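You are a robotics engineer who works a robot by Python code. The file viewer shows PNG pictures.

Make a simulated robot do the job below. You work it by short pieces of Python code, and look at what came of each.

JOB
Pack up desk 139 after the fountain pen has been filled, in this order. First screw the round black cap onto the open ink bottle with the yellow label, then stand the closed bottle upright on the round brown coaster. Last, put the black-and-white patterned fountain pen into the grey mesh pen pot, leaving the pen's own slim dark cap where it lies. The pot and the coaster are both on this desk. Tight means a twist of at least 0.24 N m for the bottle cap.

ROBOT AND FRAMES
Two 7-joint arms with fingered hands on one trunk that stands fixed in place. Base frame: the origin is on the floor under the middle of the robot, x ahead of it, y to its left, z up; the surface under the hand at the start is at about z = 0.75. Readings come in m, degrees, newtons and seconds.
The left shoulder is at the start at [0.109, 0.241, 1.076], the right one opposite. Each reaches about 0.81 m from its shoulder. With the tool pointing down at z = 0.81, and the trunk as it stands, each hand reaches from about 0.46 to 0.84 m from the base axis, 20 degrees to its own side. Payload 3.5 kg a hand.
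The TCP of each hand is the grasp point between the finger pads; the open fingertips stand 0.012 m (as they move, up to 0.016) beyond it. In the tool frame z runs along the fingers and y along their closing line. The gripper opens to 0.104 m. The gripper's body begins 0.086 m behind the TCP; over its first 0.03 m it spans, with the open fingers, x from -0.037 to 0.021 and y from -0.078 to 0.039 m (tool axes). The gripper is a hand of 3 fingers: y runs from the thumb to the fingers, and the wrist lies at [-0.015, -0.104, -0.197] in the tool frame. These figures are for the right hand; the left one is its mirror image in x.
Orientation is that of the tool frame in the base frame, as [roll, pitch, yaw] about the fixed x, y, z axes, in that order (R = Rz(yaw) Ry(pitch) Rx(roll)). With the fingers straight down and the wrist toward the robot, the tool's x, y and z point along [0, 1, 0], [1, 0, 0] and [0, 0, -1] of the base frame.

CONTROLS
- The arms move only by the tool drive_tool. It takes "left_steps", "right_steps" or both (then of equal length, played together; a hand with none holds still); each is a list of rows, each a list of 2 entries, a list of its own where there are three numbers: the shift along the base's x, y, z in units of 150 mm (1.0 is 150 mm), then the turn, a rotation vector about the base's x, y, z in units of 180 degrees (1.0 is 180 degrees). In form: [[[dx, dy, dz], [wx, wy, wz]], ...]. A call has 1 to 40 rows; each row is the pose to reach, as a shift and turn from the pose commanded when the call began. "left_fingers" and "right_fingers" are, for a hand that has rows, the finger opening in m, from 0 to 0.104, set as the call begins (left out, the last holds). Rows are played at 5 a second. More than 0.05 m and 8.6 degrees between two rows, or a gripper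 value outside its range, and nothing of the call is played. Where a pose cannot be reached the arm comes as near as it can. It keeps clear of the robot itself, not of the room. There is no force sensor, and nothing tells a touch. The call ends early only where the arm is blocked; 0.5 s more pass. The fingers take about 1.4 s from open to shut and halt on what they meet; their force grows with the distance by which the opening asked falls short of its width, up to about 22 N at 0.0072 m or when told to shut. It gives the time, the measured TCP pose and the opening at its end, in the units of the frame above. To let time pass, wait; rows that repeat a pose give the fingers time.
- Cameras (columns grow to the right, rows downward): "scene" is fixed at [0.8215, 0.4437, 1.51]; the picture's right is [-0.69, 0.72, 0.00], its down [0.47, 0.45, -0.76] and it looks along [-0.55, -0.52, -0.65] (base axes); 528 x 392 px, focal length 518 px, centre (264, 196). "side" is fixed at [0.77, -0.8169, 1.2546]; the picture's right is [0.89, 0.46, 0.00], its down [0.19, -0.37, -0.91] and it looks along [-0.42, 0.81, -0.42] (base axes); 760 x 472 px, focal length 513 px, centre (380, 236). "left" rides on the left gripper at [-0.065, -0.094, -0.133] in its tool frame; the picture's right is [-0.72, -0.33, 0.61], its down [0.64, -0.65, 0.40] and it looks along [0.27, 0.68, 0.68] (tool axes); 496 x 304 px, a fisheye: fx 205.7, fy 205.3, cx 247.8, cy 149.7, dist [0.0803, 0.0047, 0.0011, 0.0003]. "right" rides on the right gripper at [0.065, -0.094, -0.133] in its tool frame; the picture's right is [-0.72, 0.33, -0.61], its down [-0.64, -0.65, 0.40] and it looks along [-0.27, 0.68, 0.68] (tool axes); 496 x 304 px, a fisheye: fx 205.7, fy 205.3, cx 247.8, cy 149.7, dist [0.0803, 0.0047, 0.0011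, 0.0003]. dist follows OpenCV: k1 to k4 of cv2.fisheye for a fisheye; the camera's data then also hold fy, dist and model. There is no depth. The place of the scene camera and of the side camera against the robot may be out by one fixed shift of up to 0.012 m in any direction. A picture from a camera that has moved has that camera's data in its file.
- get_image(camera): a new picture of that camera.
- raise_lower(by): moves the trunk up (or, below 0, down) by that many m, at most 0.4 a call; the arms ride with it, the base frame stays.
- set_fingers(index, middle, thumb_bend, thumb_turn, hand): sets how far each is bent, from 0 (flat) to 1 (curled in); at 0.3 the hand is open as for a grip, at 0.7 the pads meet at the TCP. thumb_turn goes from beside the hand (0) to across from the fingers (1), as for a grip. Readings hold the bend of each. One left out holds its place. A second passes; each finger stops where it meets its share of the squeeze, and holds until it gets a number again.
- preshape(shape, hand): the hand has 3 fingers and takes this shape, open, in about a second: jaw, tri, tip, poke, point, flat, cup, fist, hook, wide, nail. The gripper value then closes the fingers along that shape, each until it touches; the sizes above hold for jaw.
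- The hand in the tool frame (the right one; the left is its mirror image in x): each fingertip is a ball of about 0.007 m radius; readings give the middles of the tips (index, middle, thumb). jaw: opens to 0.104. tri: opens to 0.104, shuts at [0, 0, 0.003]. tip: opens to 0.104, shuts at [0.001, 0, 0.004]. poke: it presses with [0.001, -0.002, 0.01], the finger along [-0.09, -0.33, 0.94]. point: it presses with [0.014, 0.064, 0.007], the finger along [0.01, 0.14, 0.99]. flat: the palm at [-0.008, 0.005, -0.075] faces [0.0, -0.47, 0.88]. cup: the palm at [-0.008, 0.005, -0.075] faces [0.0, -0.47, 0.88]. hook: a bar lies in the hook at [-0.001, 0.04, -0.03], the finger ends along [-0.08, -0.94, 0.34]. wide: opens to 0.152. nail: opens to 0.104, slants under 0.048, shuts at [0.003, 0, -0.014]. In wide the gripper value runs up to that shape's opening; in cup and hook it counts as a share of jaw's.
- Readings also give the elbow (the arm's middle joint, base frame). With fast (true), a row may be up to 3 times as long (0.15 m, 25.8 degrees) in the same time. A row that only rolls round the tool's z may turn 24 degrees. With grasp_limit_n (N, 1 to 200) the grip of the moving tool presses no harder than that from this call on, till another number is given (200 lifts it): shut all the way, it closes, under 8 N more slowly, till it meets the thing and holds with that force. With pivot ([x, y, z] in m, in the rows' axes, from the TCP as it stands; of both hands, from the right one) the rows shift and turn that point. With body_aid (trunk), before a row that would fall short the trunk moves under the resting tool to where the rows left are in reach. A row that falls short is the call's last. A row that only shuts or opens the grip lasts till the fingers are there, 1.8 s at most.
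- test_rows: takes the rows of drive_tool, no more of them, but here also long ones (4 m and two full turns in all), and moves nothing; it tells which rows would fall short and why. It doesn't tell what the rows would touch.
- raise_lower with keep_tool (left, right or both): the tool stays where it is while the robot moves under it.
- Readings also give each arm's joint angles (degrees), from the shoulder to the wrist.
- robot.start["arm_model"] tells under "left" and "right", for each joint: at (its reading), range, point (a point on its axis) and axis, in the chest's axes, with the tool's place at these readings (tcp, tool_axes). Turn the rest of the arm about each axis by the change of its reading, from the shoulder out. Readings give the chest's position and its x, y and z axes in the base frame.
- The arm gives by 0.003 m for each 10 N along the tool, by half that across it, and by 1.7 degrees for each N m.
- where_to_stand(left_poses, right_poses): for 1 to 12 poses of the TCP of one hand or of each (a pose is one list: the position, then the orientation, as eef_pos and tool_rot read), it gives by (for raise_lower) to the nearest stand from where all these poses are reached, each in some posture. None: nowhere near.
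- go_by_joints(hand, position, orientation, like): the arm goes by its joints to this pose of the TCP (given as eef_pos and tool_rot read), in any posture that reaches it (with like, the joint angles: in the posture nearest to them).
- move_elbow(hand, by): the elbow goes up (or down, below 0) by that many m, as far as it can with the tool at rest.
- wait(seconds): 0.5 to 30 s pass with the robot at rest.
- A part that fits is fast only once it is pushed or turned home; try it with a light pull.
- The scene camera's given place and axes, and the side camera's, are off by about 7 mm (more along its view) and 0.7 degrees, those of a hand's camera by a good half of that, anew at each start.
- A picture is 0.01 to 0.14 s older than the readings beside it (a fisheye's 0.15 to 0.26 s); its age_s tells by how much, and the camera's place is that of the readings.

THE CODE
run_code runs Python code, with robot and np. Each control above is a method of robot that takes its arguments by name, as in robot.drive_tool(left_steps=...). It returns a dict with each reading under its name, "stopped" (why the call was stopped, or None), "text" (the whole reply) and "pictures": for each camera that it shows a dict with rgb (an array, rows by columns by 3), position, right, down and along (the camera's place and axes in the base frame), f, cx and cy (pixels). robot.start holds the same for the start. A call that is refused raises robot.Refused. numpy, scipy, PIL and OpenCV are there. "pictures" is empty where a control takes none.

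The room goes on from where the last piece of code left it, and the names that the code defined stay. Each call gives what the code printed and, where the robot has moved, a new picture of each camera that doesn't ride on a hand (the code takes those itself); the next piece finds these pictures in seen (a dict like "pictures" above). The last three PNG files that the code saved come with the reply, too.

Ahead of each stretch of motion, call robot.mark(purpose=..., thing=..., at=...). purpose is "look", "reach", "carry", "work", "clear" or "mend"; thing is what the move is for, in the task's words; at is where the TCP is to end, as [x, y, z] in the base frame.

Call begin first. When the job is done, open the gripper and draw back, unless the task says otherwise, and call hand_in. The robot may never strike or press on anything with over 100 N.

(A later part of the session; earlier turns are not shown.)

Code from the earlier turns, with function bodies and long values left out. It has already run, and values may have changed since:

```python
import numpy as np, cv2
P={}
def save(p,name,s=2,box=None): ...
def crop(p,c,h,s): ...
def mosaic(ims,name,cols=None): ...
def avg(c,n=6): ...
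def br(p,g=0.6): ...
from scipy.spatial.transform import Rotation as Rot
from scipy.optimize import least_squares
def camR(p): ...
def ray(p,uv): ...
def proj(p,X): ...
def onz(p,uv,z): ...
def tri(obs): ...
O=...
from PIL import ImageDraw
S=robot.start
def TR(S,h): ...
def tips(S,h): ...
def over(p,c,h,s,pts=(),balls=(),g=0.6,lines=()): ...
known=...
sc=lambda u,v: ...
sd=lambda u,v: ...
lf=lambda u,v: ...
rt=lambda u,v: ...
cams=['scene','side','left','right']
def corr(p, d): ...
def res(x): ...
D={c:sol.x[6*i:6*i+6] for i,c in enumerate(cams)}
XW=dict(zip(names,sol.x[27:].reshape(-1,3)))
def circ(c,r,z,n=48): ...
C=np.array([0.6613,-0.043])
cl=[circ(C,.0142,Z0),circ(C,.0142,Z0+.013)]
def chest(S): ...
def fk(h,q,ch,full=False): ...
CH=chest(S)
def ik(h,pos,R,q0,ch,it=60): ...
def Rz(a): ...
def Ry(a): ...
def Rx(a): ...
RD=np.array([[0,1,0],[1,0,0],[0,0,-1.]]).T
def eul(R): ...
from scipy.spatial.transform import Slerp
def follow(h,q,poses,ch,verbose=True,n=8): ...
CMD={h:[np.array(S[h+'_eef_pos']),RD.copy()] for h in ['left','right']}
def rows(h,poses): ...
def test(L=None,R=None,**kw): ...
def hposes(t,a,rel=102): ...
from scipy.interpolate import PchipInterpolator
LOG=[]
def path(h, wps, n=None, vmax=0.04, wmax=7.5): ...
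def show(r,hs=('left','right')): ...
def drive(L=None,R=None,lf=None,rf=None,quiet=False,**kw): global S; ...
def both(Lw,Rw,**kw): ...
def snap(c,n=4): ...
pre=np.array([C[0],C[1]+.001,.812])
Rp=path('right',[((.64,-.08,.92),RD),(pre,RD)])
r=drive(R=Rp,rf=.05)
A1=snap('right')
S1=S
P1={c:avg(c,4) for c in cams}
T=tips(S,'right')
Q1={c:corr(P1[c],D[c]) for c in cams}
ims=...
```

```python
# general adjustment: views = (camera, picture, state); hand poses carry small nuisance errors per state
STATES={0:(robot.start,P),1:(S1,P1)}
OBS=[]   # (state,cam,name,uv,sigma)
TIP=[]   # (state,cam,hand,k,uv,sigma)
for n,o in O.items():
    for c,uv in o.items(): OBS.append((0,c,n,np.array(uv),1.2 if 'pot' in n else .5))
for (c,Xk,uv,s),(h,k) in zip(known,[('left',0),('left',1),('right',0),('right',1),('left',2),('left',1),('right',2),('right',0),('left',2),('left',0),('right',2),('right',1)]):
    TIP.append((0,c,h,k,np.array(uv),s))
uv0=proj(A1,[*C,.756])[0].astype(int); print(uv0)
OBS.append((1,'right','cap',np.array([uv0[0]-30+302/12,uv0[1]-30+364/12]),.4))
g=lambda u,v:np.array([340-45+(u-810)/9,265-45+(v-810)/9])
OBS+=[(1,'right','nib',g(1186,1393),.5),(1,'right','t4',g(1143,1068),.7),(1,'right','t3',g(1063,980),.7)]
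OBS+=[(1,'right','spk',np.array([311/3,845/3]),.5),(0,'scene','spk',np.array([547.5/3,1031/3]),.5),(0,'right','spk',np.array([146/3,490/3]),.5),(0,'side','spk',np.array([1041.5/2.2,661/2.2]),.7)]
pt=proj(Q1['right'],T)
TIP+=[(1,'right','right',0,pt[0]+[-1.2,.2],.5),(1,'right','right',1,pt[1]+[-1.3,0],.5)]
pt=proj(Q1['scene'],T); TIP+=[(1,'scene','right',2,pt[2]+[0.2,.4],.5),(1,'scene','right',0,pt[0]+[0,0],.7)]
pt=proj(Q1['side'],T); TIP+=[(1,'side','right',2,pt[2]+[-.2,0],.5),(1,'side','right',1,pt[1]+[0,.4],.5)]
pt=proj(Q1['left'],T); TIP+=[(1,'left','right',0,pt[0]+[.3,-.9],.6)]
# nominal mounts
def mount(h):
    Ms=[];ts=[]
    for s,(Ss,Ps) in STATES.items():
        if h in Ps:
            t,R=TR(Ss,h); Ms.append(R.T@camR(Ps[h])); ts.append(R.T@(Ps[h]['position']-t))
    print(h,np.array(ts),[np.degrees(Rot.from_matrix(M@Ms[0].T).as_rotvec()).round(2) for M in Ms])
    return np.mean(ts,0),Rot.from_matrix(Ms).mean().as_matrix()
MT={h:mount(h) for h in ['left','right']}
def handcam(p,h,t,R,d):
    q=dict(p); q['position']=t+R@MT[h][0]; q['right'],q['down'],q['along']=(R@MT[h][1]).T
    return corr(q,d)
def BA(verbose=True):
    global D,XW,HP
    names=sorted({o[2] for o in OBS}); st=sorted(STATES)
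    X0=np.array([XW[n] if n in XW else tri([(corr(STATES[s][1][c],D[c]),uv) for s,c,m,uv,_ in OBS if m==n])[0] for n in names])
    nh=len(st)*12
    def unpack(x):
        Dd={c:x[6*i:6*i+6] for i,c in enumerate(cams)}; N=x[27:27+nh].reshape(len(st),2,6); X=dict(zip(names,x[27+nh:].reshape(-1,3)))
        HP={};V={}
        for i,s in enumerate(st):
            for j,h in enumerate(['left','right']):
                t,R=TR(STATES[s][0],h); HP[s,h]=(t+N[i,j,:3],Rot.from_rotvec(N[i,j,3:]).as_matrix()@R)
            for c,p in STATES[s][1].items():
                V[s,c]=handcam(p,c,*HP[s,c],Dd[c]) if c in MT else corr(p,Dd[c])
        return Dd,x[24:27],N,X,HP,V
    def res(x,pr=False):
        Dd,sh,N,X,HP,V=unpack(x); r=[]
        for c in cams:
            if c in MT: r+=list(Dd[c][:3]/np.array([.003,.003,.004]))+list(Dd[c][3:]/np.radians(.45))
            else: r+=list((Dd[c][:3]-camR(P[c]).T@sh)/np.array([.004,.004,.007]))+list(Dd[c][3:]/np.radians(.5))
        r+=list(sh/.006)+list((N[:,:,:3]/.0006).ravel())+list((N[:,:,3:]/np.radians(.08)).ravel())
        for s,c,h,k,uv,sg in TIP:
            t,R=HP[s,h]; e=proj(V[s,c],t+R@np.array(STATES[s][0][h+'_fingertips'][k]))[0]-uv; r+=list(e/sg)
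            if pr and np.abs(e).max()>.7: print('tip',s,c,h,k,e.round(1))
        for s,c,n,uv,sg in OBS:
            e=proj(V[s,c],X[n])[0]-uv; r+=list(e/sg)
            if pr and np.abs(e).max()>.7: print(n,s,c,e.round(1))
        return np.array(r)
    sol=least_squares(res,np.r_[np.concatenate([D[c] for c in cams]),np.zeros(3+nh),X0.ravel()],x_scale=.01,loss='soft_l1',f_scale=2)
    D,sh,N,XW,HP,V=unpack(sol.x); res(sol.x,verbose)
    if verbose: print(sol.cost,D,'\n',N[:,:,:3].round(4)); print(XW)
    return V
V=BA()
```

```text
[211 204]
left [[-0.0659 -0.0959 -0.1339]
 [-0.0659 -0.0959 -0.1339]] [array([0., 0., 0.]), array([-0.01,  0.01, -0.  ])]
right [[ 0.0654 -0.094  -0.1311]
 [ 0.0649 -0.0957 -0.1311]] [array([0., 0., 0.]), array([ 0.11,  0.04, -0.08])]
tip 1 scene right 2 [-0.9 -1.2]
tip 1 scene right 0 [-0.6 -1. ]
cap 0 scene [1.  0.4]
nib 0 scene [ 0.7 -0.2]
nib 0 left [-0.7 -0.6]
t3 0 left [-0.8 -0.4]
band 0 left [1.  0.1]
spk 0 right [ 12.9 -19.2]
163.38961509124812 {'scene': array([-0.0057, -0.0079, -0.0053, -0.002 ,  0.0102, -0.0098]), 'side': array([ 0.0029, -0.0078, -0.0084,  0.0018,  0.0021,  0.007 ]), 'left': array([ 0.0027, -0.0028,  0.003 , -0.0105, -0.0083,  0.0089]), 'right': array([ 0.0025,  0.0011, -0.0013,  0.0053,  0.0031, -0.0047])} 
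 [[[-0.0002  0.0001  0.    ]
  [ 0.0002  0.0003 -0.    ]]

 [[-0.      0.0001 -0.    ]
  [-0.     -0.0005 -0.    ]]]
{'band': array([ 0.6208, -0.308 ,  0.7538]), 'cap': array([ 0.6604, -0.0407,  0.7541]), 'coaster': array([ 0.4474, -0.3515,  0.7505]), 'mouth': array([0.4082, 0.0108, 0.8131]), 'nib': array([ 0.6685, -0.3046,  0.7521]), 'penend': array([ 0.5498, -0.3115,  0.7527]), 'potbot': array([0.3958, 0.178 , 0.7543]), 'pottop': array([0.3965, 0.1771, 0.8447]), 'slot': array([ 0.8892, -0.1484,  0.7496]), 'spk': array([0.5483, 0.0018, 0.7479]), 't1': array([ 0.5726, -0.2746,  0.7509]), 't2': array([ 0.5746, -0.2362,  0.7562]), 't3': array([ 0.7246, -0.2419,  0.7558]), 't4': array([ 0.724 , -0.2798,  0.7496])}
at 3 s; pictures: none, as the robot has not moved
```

```python
OBS=[o for o in OBS if not (o[2]=='spk' and o[0]==0 and o[1]=='right')]
OBS.append((0,'right','spk',np.array([184/3,432/3]),.7))
MT={'left':(np.array([-.065,-.094,-.133]),MT['left'][1]),'right':(np.array([.065,-.094,-.133]),MT['right'][1])}
def hp(p,h):
    R=camR(p)@MT[h][1].T; return p['position']-R@MT[h][0],R
for s,(Ss,Ps) in STATES.items():
    for h in MT: print(s,h,hp(Ps[h],h)[0],Ss[h+'_eef_pos'],fk(h,Ss[h+'_joint angles'],chest(Ss))[0])
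TR0=TR
def TR(Ss,h):
    for s,(S_,Ps) in STATES.items():
        if S_ is Ss and h in Ps: return hp(Ps[h],h)
    return TR0(Ss,h)
V=BA()
c=XW['cap']; 
for r_,h_ in [(.0135,.0135)]:
    cl=[circ(c,r_,c[2]-h_/2),circ(c,r_,c[2]+h_/2)]
    mosaic([over(V[k],proj(V[k],c)[0],18,14,lines=cl) for k in [(1,'right'),(1,'scene'),(1,'side')]],'cap.png')
```

```text
0 left [0.5405 0.1664 1.0763] [0.5424, 0.1673, 1.0754] [0.5416 0.1676 1.0745]
0 right [ 0.5115 -0.287   1.1488] [0.5114, -0.2873, 1.1506] [ 0.5117 -0.2873  1.1497]
1 left [0.5406 0.1664 1.0763] [0.5425, 0.1673, 1.0754] [0.5433 0.167  1.075 ]
1 right [ 0.6615 -0.0411  0.8096] [0.6633, -0.0412, 0.8116] [ 0.6641 -0.0414  0.8115]
tip 0 side left 2 [ 0.2 -0.7]
tip 0 side right 2 [0.7 0.1]
tip 1 right right 1 [0.  0.7]
tip 1 scene right 2 [-0.9 -0.9]
tip 1 scene right 0 [-0.7 -0.7]
cap 0 scene [1.1 0.4]
nib 0 left [-0.8 -0.6]
t3 0 left [-0.8 -0.5]
band 0 left [1.  0.1]
t3 1 right [0.7 0. ]
41.49692568291918 {'scene': array([-0.0059, -0.0095, -0.0029, -0.003 ,  0.0108, -0.0139]), 'side': array([ 0.0041, -0.004 , -0.0082,  0.0054, -0.0008,  0.0079]), 'left': array([ 0.0033, -0.0037,  0.0021, -0.016 , -0.0078,  0.0108]), 'right': array([ 0.0018,  0.002 , -0.0002,  0.004 , -0.0015, -0.0073])} 
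 [[[ 0.      0.0002 -0.0004]
  [-0.0001  0.0002  0.0001]]

 [[-0.      0.     -0.    ]
  [ 0.0001 -0.0003  0.0002]]]
{'band': array([ 0.6194, -0.3076,  0.7518]), 'cap': array([ 0.6584, -0.0404,  0.7528]), 'coaster': array([ 0.446 , -0.3515,  0.7489]), 'mouth': array([0.4063, 0.0104, 0.8126]), 'nib': array([ 0.6672, -0.3042,  0.7501]), 'penend': array([ 0.5484, -0.3112,  0.7509]), 'potbot': array([0.3935, 0.1778, 0.7545]), 'pottop': array([0.3945, 0.1765, 0.8449]), 'slot': array([ 0.8875, -0.1473,  0.7469]), 'spk': array([0.5469, 0.0018, 0.7481]), 't1': array([ 0.5712, -0.2744,  0.7492]), 't2': array([ 0.5731, -0.236 ,  0.7546]), 't3': array([ 0.7231, -0.2414,  0.7537]), 't4': array([ 0.7225, -0.2792,  0.7474])}
at 3 s; pictures: cap.png
```

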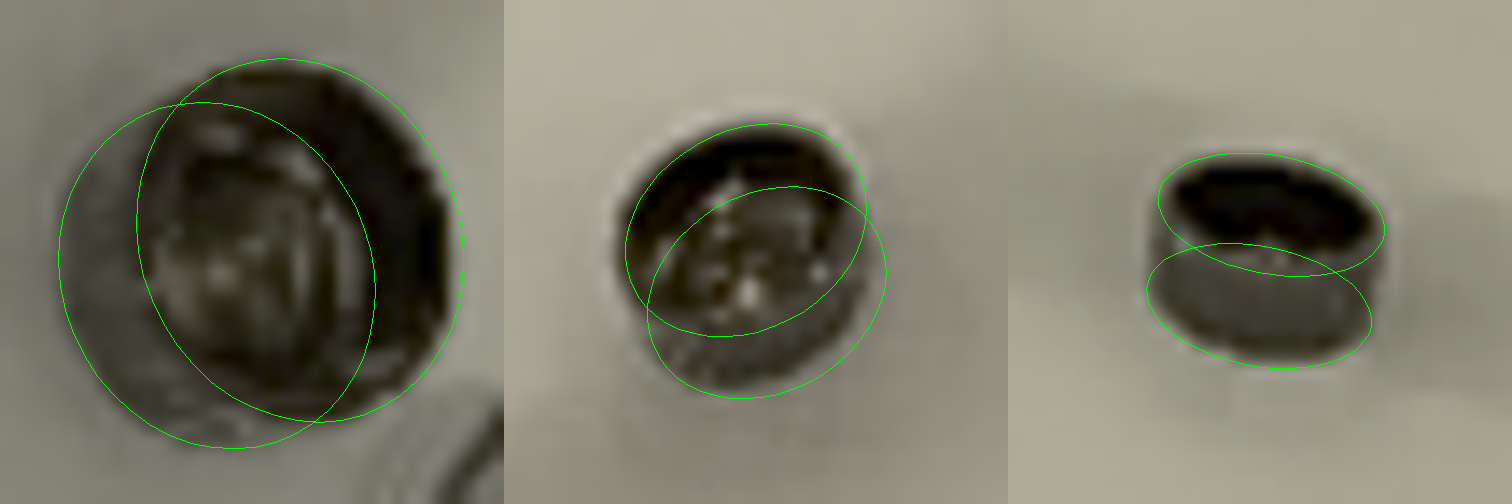

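```python
TR=TR0
g0=CMD['right'][0]+np.array([-.0022,.0012,-.0495]); print(g0)
robot.mark(purpose='reach',thing='round black cap',at=list(g0))
r=drive(R=path('right',[(g0,RD)],vmax=.018))
S2=S; P2={c:avg(c,4) for c in cams}; Q2={c:corr(P2[c],D[c]) for c in cams}
T=tips(S,'right'); print(T,hp(P2['right'],'right')[0])
mosaic([over(Q2[k],proj(Q2[k],c)[0],h_,s_,lines=cl,balls=[(t,.007) for t in T]) for k,h_,s_ in [('right',50,8),('scene',40,10),('side',40,10)]],'cap.png',2)
```

```text
[ 0.6591 -0.0408  0.7625]
t 4.5 stopped None chest [0.0897, -0.0004, 1.0836]
right pos [ 0.6591 -0.0405  0.7614] err [ 0.   0.3 -1.1] roterr [ 0.1 -0.1 -0. ] w 0.0498 
   tips [[0.0061, 0.031, 0.0034], [-0.0118, 0.0317, 0.0043], [-0.0001, -0.033, 0.003]] q [89.4, 13.4, -90.3, 73.8, -138.0, 67.0, -109.0] elbow [0.3973, -0.2826, 1.0024]
[[ 0.6901 -0.0344  0.7581]
 [ 0.6908 -0.0523  0.7571]
 [ 0.6261 -0.0406  0.7583]] [ 0.6576 -0.0395  0.7604]
at 5 s; pictures: scene, side, cap.png
```

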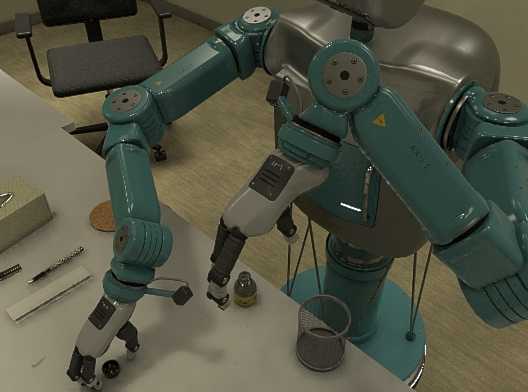

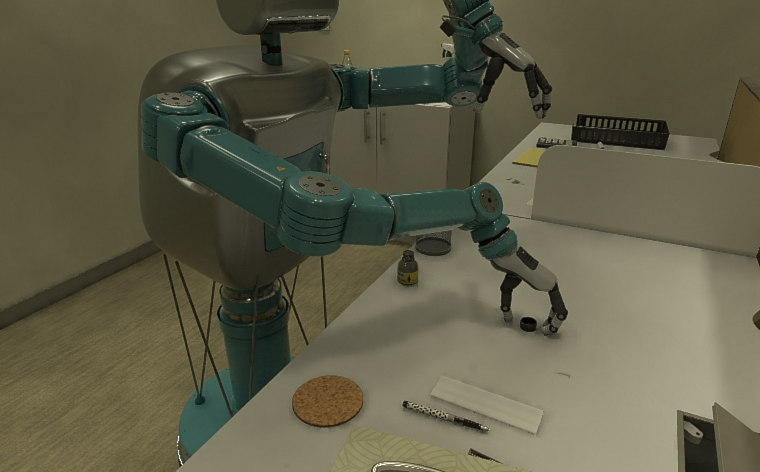

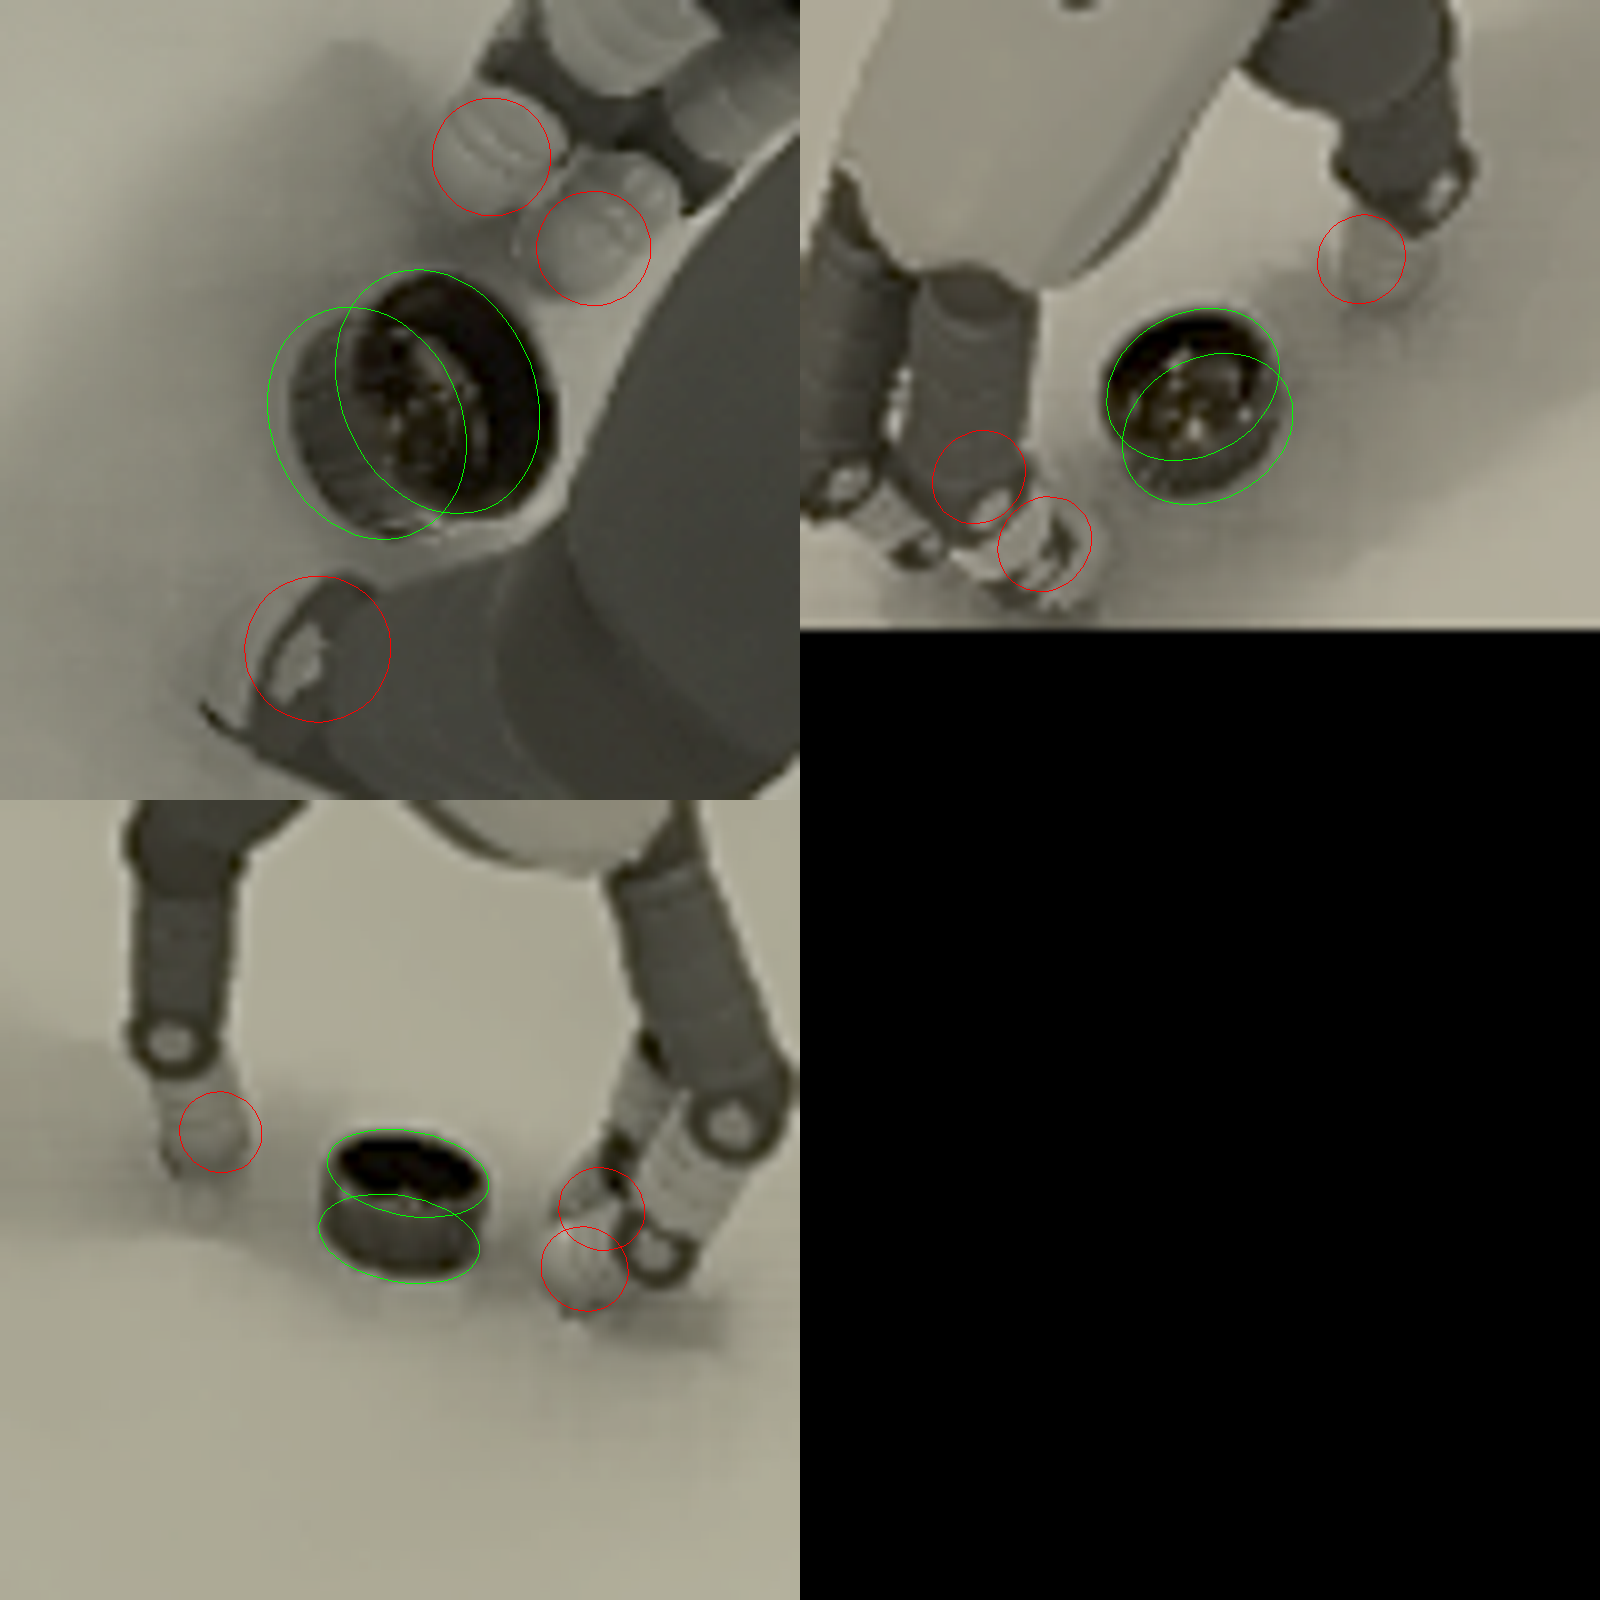

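```python
r=robot.get_image(camera='right'); print(r['text']); print(r['pictures']['right']['age_s'], r.get('clock'))
uv0=proj(Q2['right'],c)[0].astype(int)
STATES[2]=(S2,P2)
OBS1=[o for o in OBS if (o[0]==1 and o[1]=='right')]
OBS=[o for o in OBS if not (o[0]==1 and o[1]=='right')]
OBS.append((2,'right','cap',np.array([uv0[0]-50+423/8,uv0[1]-50+406/8]),.4))
MT={h:mount(h) for h in ['left','right']}
V=BA()
for s,cc,n,uv,_ in OBS1: print(n,proj(V[1,'right'],XW[n])[0]-uv)
def f1(x):
    q=dict(V[1,'right']); q['position']=q['position']+x
    return np.concatenate([proj(q,XW[n])[0]-uv for s,cc,n,uv,_ in OBS1])
s_=least_squares(f1,np.zeros(3)); print(s_.x,s_.fun)
```

```text
taken
0.221 None
left [[-0.0659 -0.0959 -0.1339]
 [-0.0659 -0.0959 -0.1339]
 [-0.0659 -0.096  -0.1338]] [array([0., 0., 0.]), array([-0.01,  0.01, -0.  ]), array([-0.03,  0.  , -0.  ])]
right [[ 0.0654 -0.094  -0.1311]
 [ 0.0649 -0.0957 -0.1311]
 [ 0.0664 -0.0954 -0.1319]] [array([0., 0., 0.]), array([ 0.11,  0.04, -0.08]), array([ 0.06, -0.13,  0.02])]
tip 1 right right 1 [0.3 0.8]
nib 0 left [-0.8 -0.6]
t3 0 left [-0.7 -0.5]
band 0 left [1.  0.2]
29.752731231889967 {'scene': array([-0.0045, -0.0065, -0.0032, -0.0002,  0.0079, -0.0083]), 'side': array([ 0.0023, -0.0083, -0.0074,  0.0013,  0.003 ,  0.0072]), 'left': array([ 0.0023, -0.0027,  0.0035, -0.0097, -0.0063,  0.0076]), 'right': array([ 0.0025,  0.0009,  0.0006,  0.004 ,  0.0025, -0.0026])} 
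 [[[-0.0001 -0.0001  0.    ]
  [ 0.0001  0.0001  0.0001]]

 [[-0.0001  0.0002 -0.0001]
  [-0.0002  0.     -0.0003]]

 [[-0.      0.     -0.    ]
  [ 0.0002 -0.0002  0.0002]]]
{'band': array([ 0.6208, -0.3086,  0.7551]), 'cap': array([ 0.6607, -0.0424,  0.7555]), 'coaster': array([ 0.4478, -0.3519,  0.7518]), 'mouth': array([0.4088, 0.01  , 0.8137]), 'nib': array([ 0.6685, -0.3052,  0.7536]), 'penend': array([ 0.5499, -0.312 ,  0.7539]), 'potbot': array([0.3966, 0.1768, 0.7552]), 'pottop': array([0.3972, 0.176 , 0.8453]), 'slot': array([ 0.8886, -0.1494,  0.7507]), 'spk': array([0.5488, 0.0001, 0.7498]), 't1': array([ 0.5727, -0.2753,  0.7521]), 't2': array([ 0.5747, -0.2369,  0.7574]), 't3': array([ 0.7244, -0.2429,  0.7573]), 't4': array([ 0.7236, -0.2806,  0.7509])}
cap [3.2639 1.0398]
nib [ 2.1133 -0.3733]
t4 [2.0394 0.4334]
t3 [2.7001 0.1628]
spk [2.6047 3.4345]
[-0.0004 -0.0026  0.0032] [ 0.0433 -0.0299 -0.3117 -0.9677 -0.2985 -0.1086  0.1971 -0.421  -0.0989  0.7546]
at 5 s; pictures: none, as the robot has not moved
```

```python
g1=CMD['right'][0]+np.array([.002,-.0007,0])
robot.mark(purpose='reach',thing='round black cap',at=list(g1))
r=drive(R=[(g1,RD)]*4,rf=0.0,grasp_limit_n=12)
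def look(cs=cams,n=4):
    Pp={c:avg(c,n) for c in cs}
    return Pp,{c:(handcam(Pp[c],c,*hp(Pp[c],c),D[c]) if c in MT else corr(Pp[c],D[c])) for c in cs}
P3,Q3=look(); S3=S
T=tips(S,'right'); print(T)
c=XW['cap']; cl=[circ(c,.0135,c[2]-.0065),circ(c,.0135,c[2]+.0065)]
mosaic([over(Q3[k],proj(Q3[k],c)[0],h_,s_,lines=cl,balls=[(t,.007) for t in T]) for k,h_,s_ in [('right',40,10),('scene',33,12),('side',33,12)]],'cap.png',2)
```

```text
t 5.8 stopped None chest [0.0899, -0.0004, 1.0835]
right pos [ 0.6619 -0.0391  0.7619] err [ 0.8  2.4 -0.6] roterr [-0.  -0.1 -0.1] w 0.0213 
   tips [[0.0067, 0.0167, 0.005], [-0.0109, 0.0171, 0.0033], [0.0002, -0.021, 0.0033]] q [89.5, 13.3, -90.2, 73.3, -137.7, 66.7, -109.4] elbow [0.3973, -0.2826, 1.0024]
[[ 0.6786 -0.0324  0.7569]
 [ 0.679  -0.05    0.7586]
 [ 0.6409 -0.0389  0.7586]]
at 6 s; pictures: scene, side, cap.png
```

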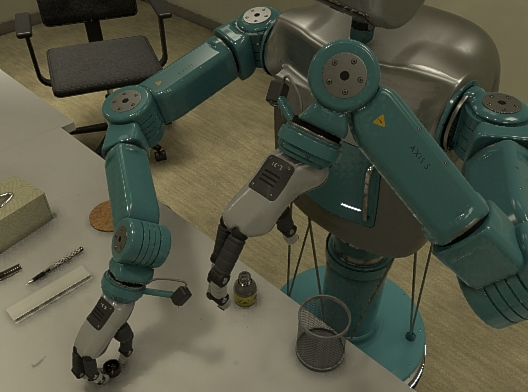

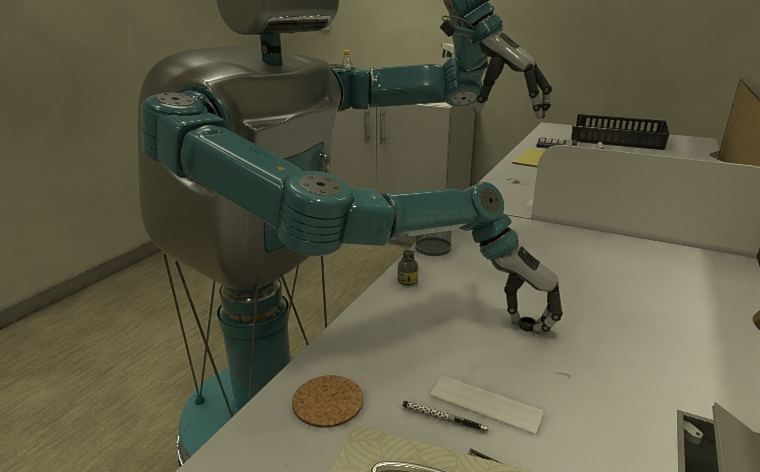

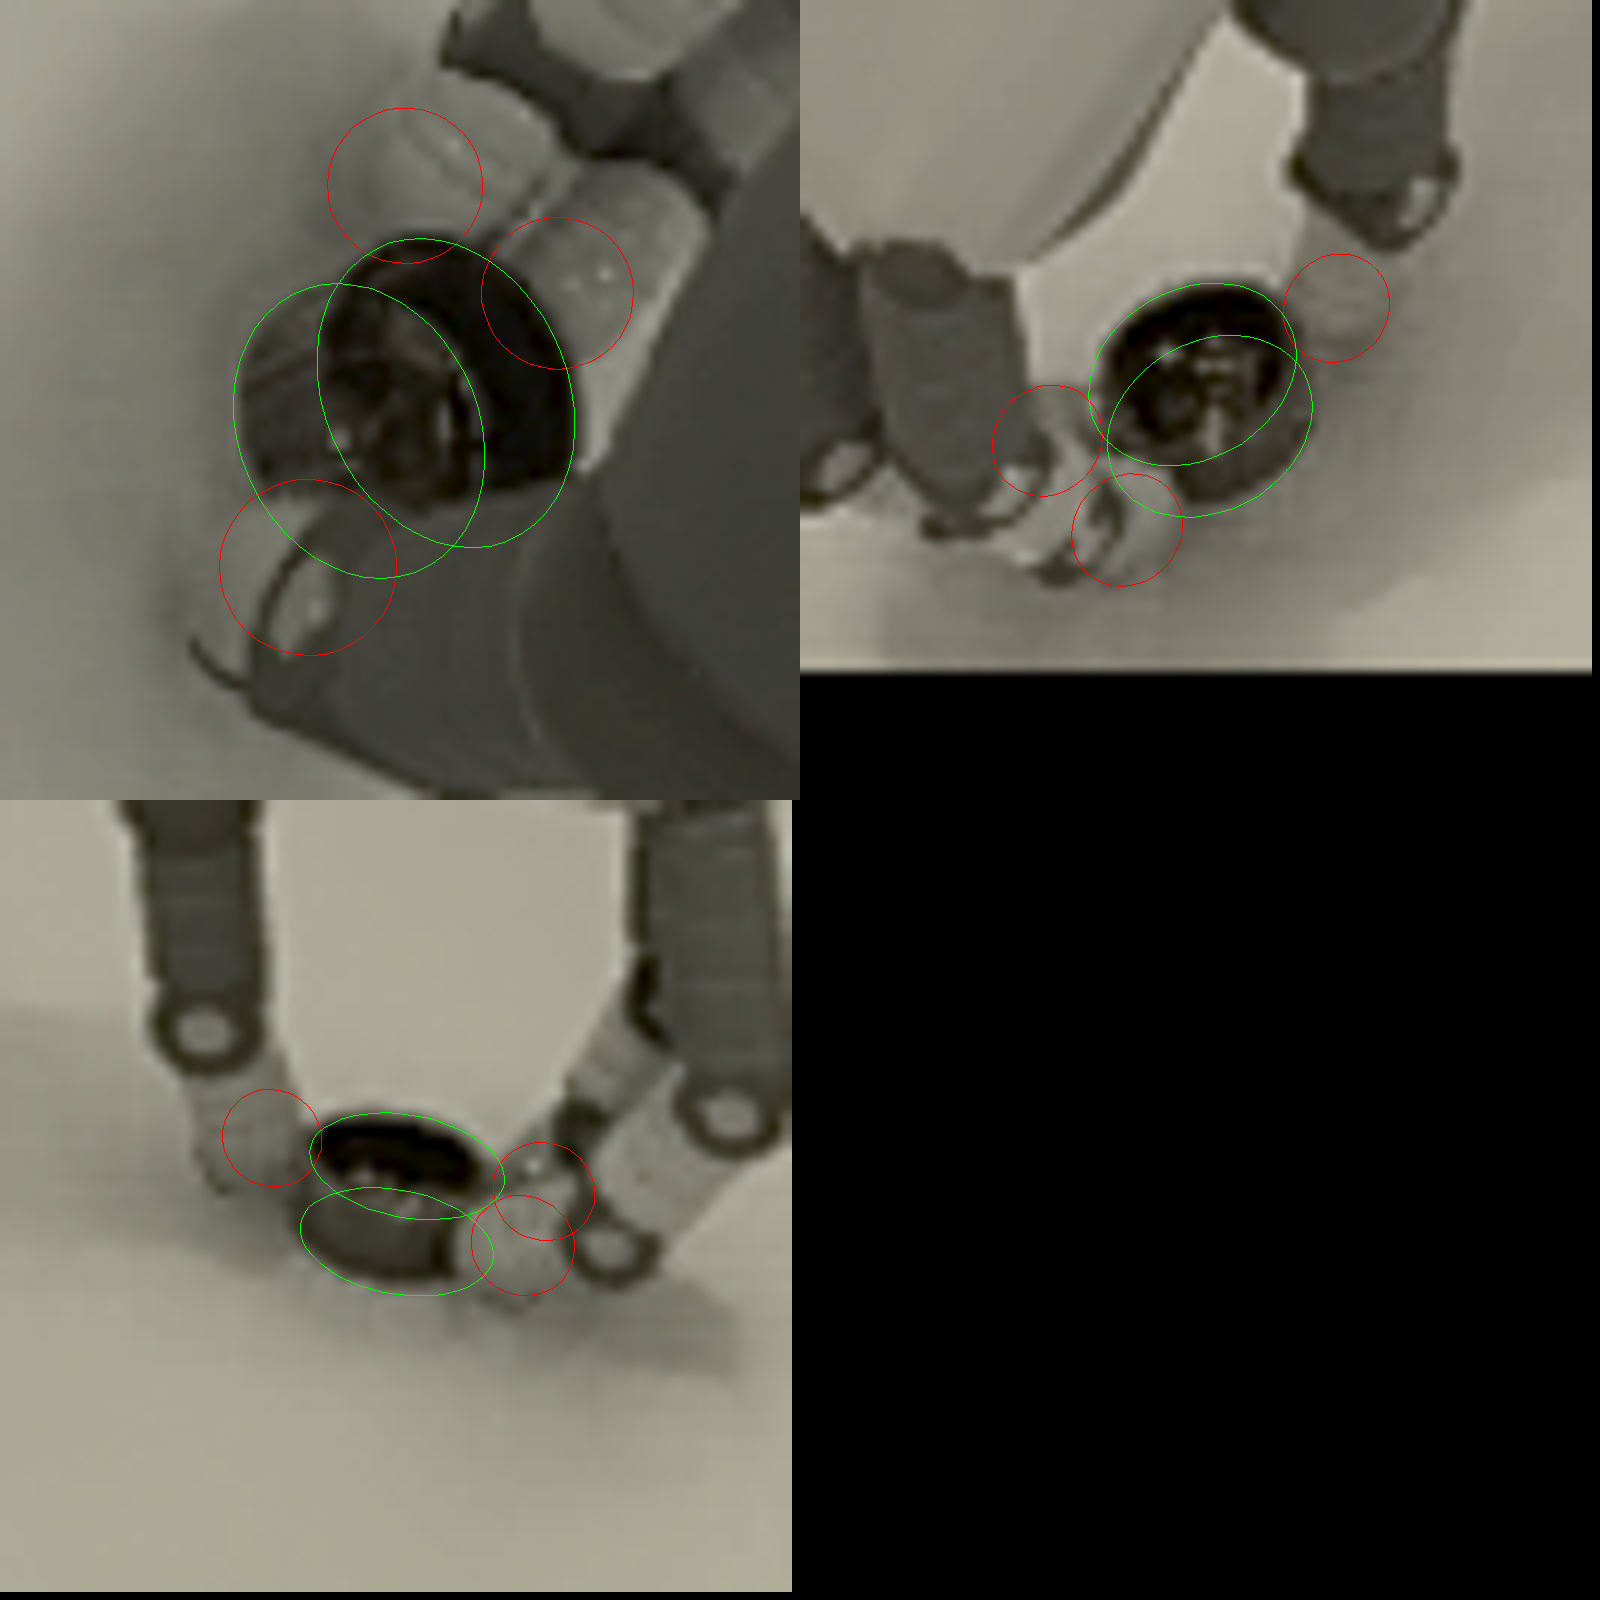

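```python
H=np.array([.55,-.01,.94]); RR,RL=hposes(32,-52)
capR=np.array([-.0025,-.001,.0063]); capL=np.array([.0022,-.001,.005])
pR=H-RR@capR; pL=H-RL@capL; preL=pL-RL[:,2]*.04
print(pR,pL,preL)
def mix(Ra,Rb,s): return Slerp([0,1],Rot.from_matrix([Ra,Rb]))(s).as_matrix()
Rw=[(g1+[0,0,.03],RD,1.5),((.60,-.04,.90),mix(RD,RR,.4)),(pR,RR)]
Lw=[((.55,.12,1.04),mix(RD,RL,.6)),(preL-RL[:,2]*.03,mix(RD,RL,.97)),(preL,RL,1.5)]
Lp,Rp=both(Lw,Rw); print(len(Lp))
t_=test(Lp,Rp)
def sim(h,Pp):
    q=S[h+'_joint angles']; ch=chest(S); out=[]
    for p,R in Pp:
        q,e,m,el=ik(h,p,R,q,ch,it=12); pts=fk(h,q,ch,True)[2]
        out.append(np.r_[q.round(0),p,pts[5],el,p+R@MT[h][0]])
    return np.array(out)
with np.printoptions(precision=2,linewidth=200):
    print(sim('right',Rp)[::3]); print(sim('left',Lp)[::3])
```

```text
[ 0.5526 -0.0157  0.9373] [ 0.549  -0.0069  0.9445] [0.549  0.027  0.9657]
21
every row is in reach
left fingertips at the last pose, as now bent (base frame): [[0.581, 0.0, 1.005], [0.595, 0.004, 0.995], [0.511, 0.05, 0.926]]
right fingertips at the last pose, as now bent (base frame): [[0.568, -0.006, 0.931], [0.554, -0.002, 0.922], [0.54, -0.022, 0.952]]
[[  94.     14.    -96.     74.   -134.     65.   -107.      0.66   -0.04    0.77    0.56   -0.06    0.97    0.4    -0.28    1.02    0.57    0.02    0.9 ]
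 [ 101.     18.    -97.     78.   -119.     61.   -105.      0.66   -0.04    0.82    0.57   -0.08    1.02    0.4    -0.31    1.06    0.57    0.01    0.97]
 [ 101.     29.    -89.     87.   -104.     58.   -102.      0.62   -0.04    0.87    0.56   -0.14    1.06    0.39   -0.36    1.06    0.57   -0.04    1.04]
 [  95.     38.    -81.     92.    -92.     52.    -99.      0.6    -0.04    0.9     0.55   -0.2     1.06    0.36   -0.4     1.04    0.57   -0.09    1.07]
 [  84.     43.    -73.     96.    -80.     43.    -98.      0.58   -0.04    0.92    0.54   -0.23    1.02    0.34   -0.43    1.      0.57   -0.14    1.06]
 [  71.     44.    -64.     99.    -68.     33.   -100.      0.57   -0.03    0.93    0.52   -0.24    0.97    0.31   -0.43    0.96    0.56   -0.17    1.03]
 [  54.     40.    -53.    101.    -58.     25.   -104.      0.55   -0.02    0.94    0.49   -0.23    0.91    0.28   -0.42    0.9     0.55   -0.19    0.98]]
[[ 111.     39.    -59.    109.     71.   -105.     61.      0.54    0.17    1.08    0.44    0.19    1.27    0.36    0.41    1.12    0.44    0.11    1.21]
 [ 115.     49.    -68.    113.     78.    -85.     60.      0.55    0.16    1.07    0.43    0.22    1.25    0.32    0.45    1.13    0.43    0.13    1.2 ]
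 [ 109.     55.    -66.    117.     79.    -69.     55.      0.55    0.15    1.06    0.43    0.25    1.22    0.3     0.47    1.1     0.42    0.16    1.19]
 [  98.     59.    -63.    118.     80.    -52.     47.      0.55    0.13    1.05    0.44    0.27    1.18    0.29    0.49    1.07    0.42    0.18    1.16]
 [  87.     60.    -61.    117.     86.    -36.     35.      0.55    0.1     1.03    0.46    0.28    1.12    0.28    0.49    1.04    0.42    0.19    1.12]
 [  73.     54.    -56.    113.    101.    -25.      9.      0.55    0.07    0.99    0.48    0.27    1.05    0.29    0.47    0.99    0.43    0.18    1.06]
 [  60.     43.    -45.    107.    107.    -28.     -9.      0.55    0.04    0.97    0.49    0.25    1.      0.29    0.43    0.93    0.44    0.17    1.02]]
at 6 s; pictures: scene, side
```

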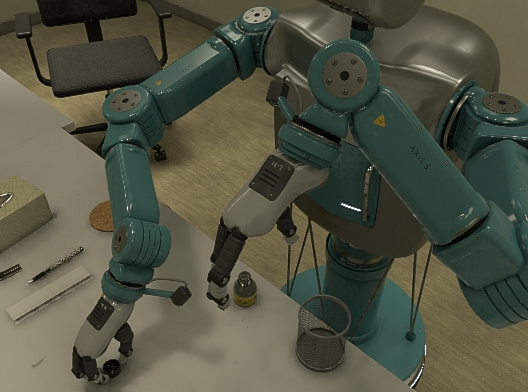

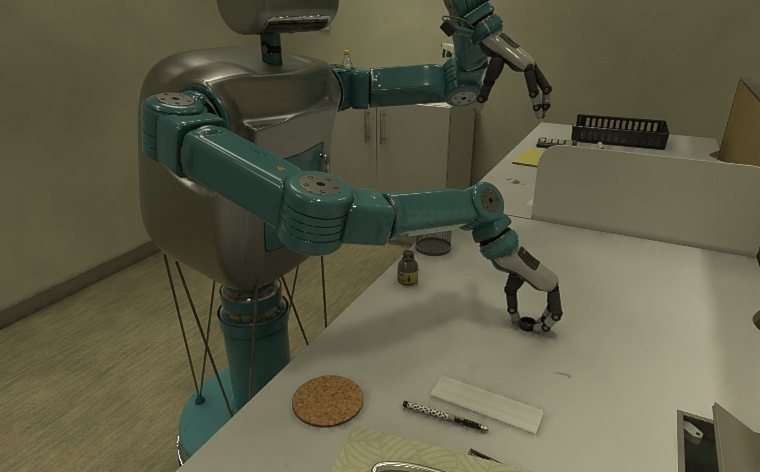

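```python
robot.mark(purpose='carry',thing='round black cap',at=list(pR))
r=drive(L=Lp+[Lp[-1]],R=Rp+[Rp[-1]],lf=.05)
def ring(c,ax,r,n=48):
    ax=np.array(ax)/np.linalg.norm(ax); e1=np.cross(ax,[.31,.52,.8]); e1/=np.linalg.norm(e1); e2=np.cross(ax,e1); th=np.linspace(0,2*np.pi,n)
    return c+r*(np.outer(np.cos(th),e1)+np.outer(np.sin(th),e2))
def capl(c,ax,r=.0133,h=.013): return [ring(c-ax*h/2,ax,r),ring(c+ax*h/2,ax,r)]
P4,Q4=look(); S4=S
t,R=TR(S,'right'); cc=t+R@capR
T=np.r_[tips(S,'right'),tips(S,'left')]
mosaic([over(Q4[k],proj(Q4[k],cc)[0],h_,s_,lines=capl(cc,R[:,2]),balls=[(t,.007) for t in T]) for k,h_,s_ in [('right',50,8),('left',50,8),('scene',50,8),('side',50,8)]],'cap.png',2)
```

```text
t 10.7 stopped None chest [0.0902, -0.0006, 1.0797]
left pos [0.5481 0.0278 0.9665] err [-0.9  0.8  0.8] roterr [-0.26 -0.04 -0.01] w 0.0491 
   tips [[-0.0056, 0.0316, 0.0033], [0.0107, 0.0314, 0.0039], [0.0001, -0.0335, 0.0032]] q [51.5, 33.7, -32.5, 107.0, 96.6, -37.9, -6.1] elbow [0.2859, 0.3962, 0.8819]
right pos [ 0.553  -0.0146  0.9357] err [ 0.4  1.1 -1.6] roterr [-0.1   0.01 -0.07] w 0.0194 
   tips [[0.0059, 0.0148, 0.0039], [-0.0115, 0.015, 0.0034], [0.0013, -0.0211, 0.0025]] q [44.1, 33.5, -41.6, 101.7, -65.1, 28.0, -99.0] elbow [0.2591, -0.392, 0.8576]
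at 11 s; pictures: scene, side, cap.png
```

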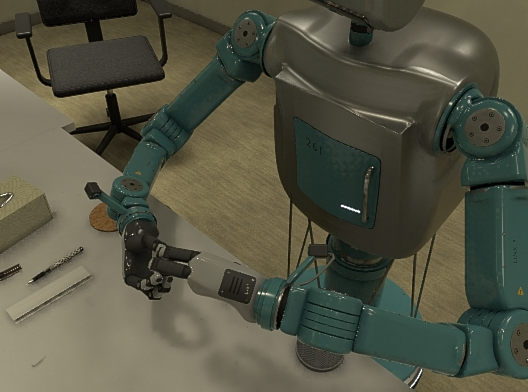

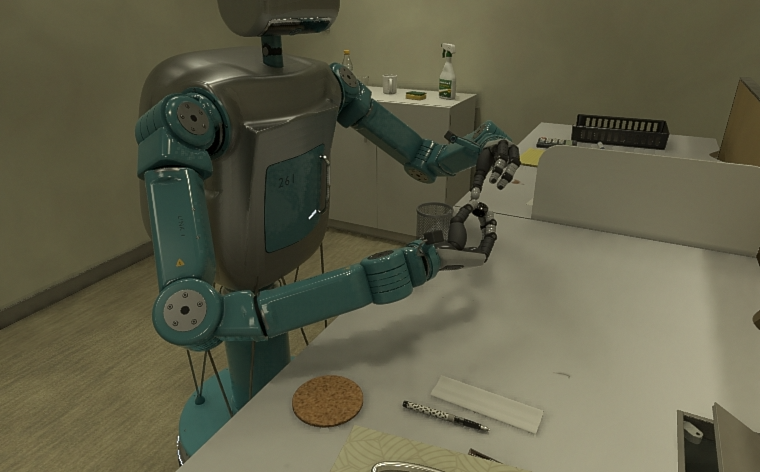

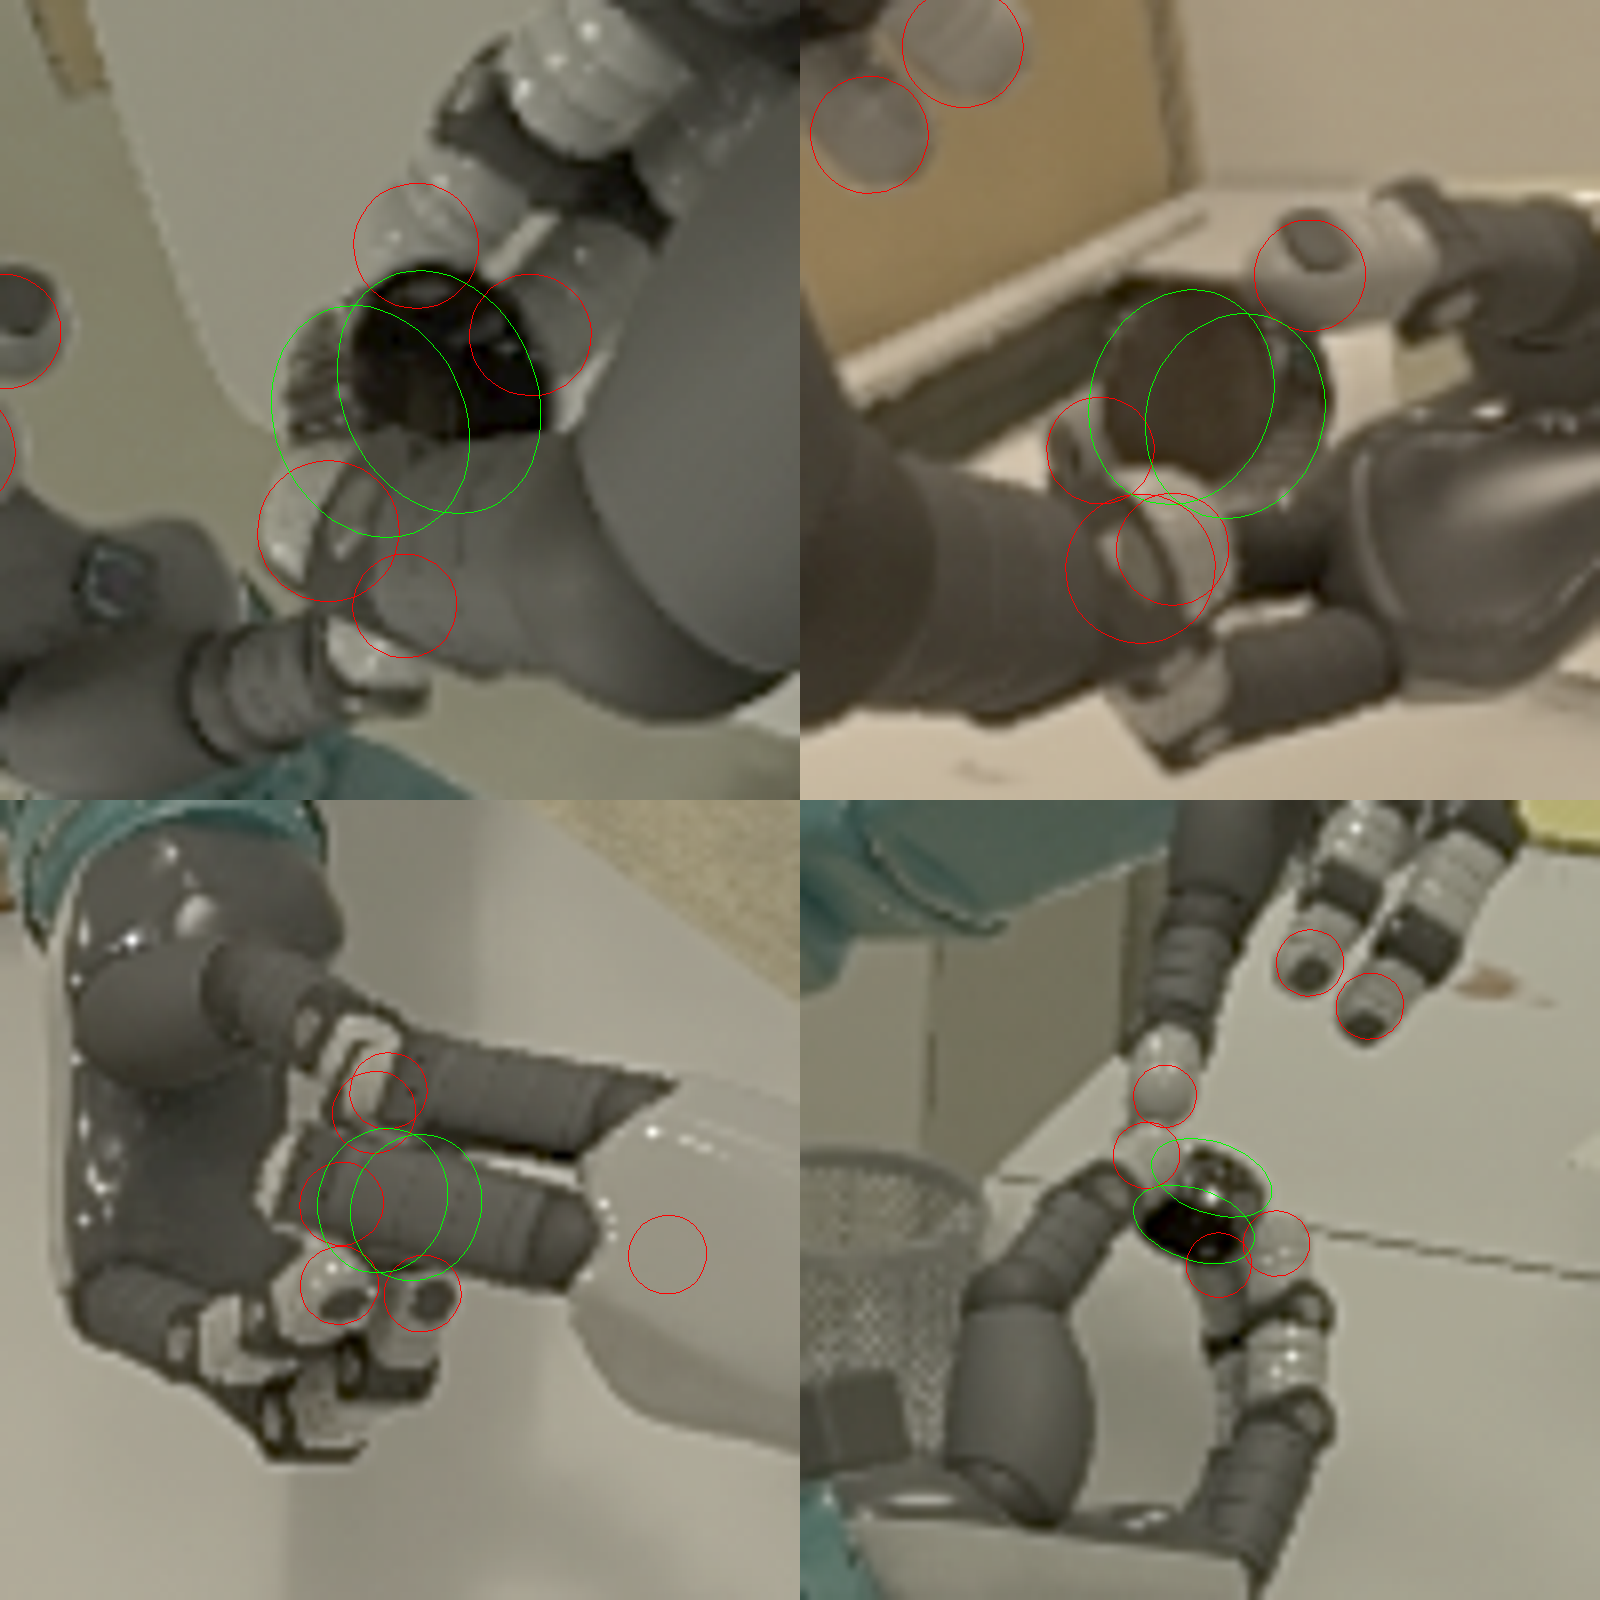

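```python
def grid(p,c,h,s,g=.5,step=5):
    c=(int(c[0]),int(c[1])); im=crop(br(p,g),c,h,s); d=ImageDraw.Draw(im)
    for k in range(-h,h):
        if (c[0]+k)%step==0: d.line([((k+h)*s,0),((k+h)*s,8)],fill='yellow'); d.text(((k+h)*s+2,8),str(c[0]+k),fill='yellow')
        if (c[1]+k)%step==0: d.line([(0,(k+h)*s),(8,(k+h)*s)],fill='yellow'); d.text((10,(k+h)*s-5),str(c[1]+k),fill='yellow')
    print('origin',c[0]-h,c[1]-h,'scale',s)
    return im
P4,Q4=look(n=8)
mosaic([grid(Q4[k],proj(Q4[k],cc)[0],h_,s_) for k,h_,s_ in [('right',25,16),('left',25,16),('side',20,20)]],'cap.png',2)
```

```text
origin 210 169 scale 16
origin 250 182 scale 16
origin 460 189 scale 20
at 11 s; pictures: cap.png
```

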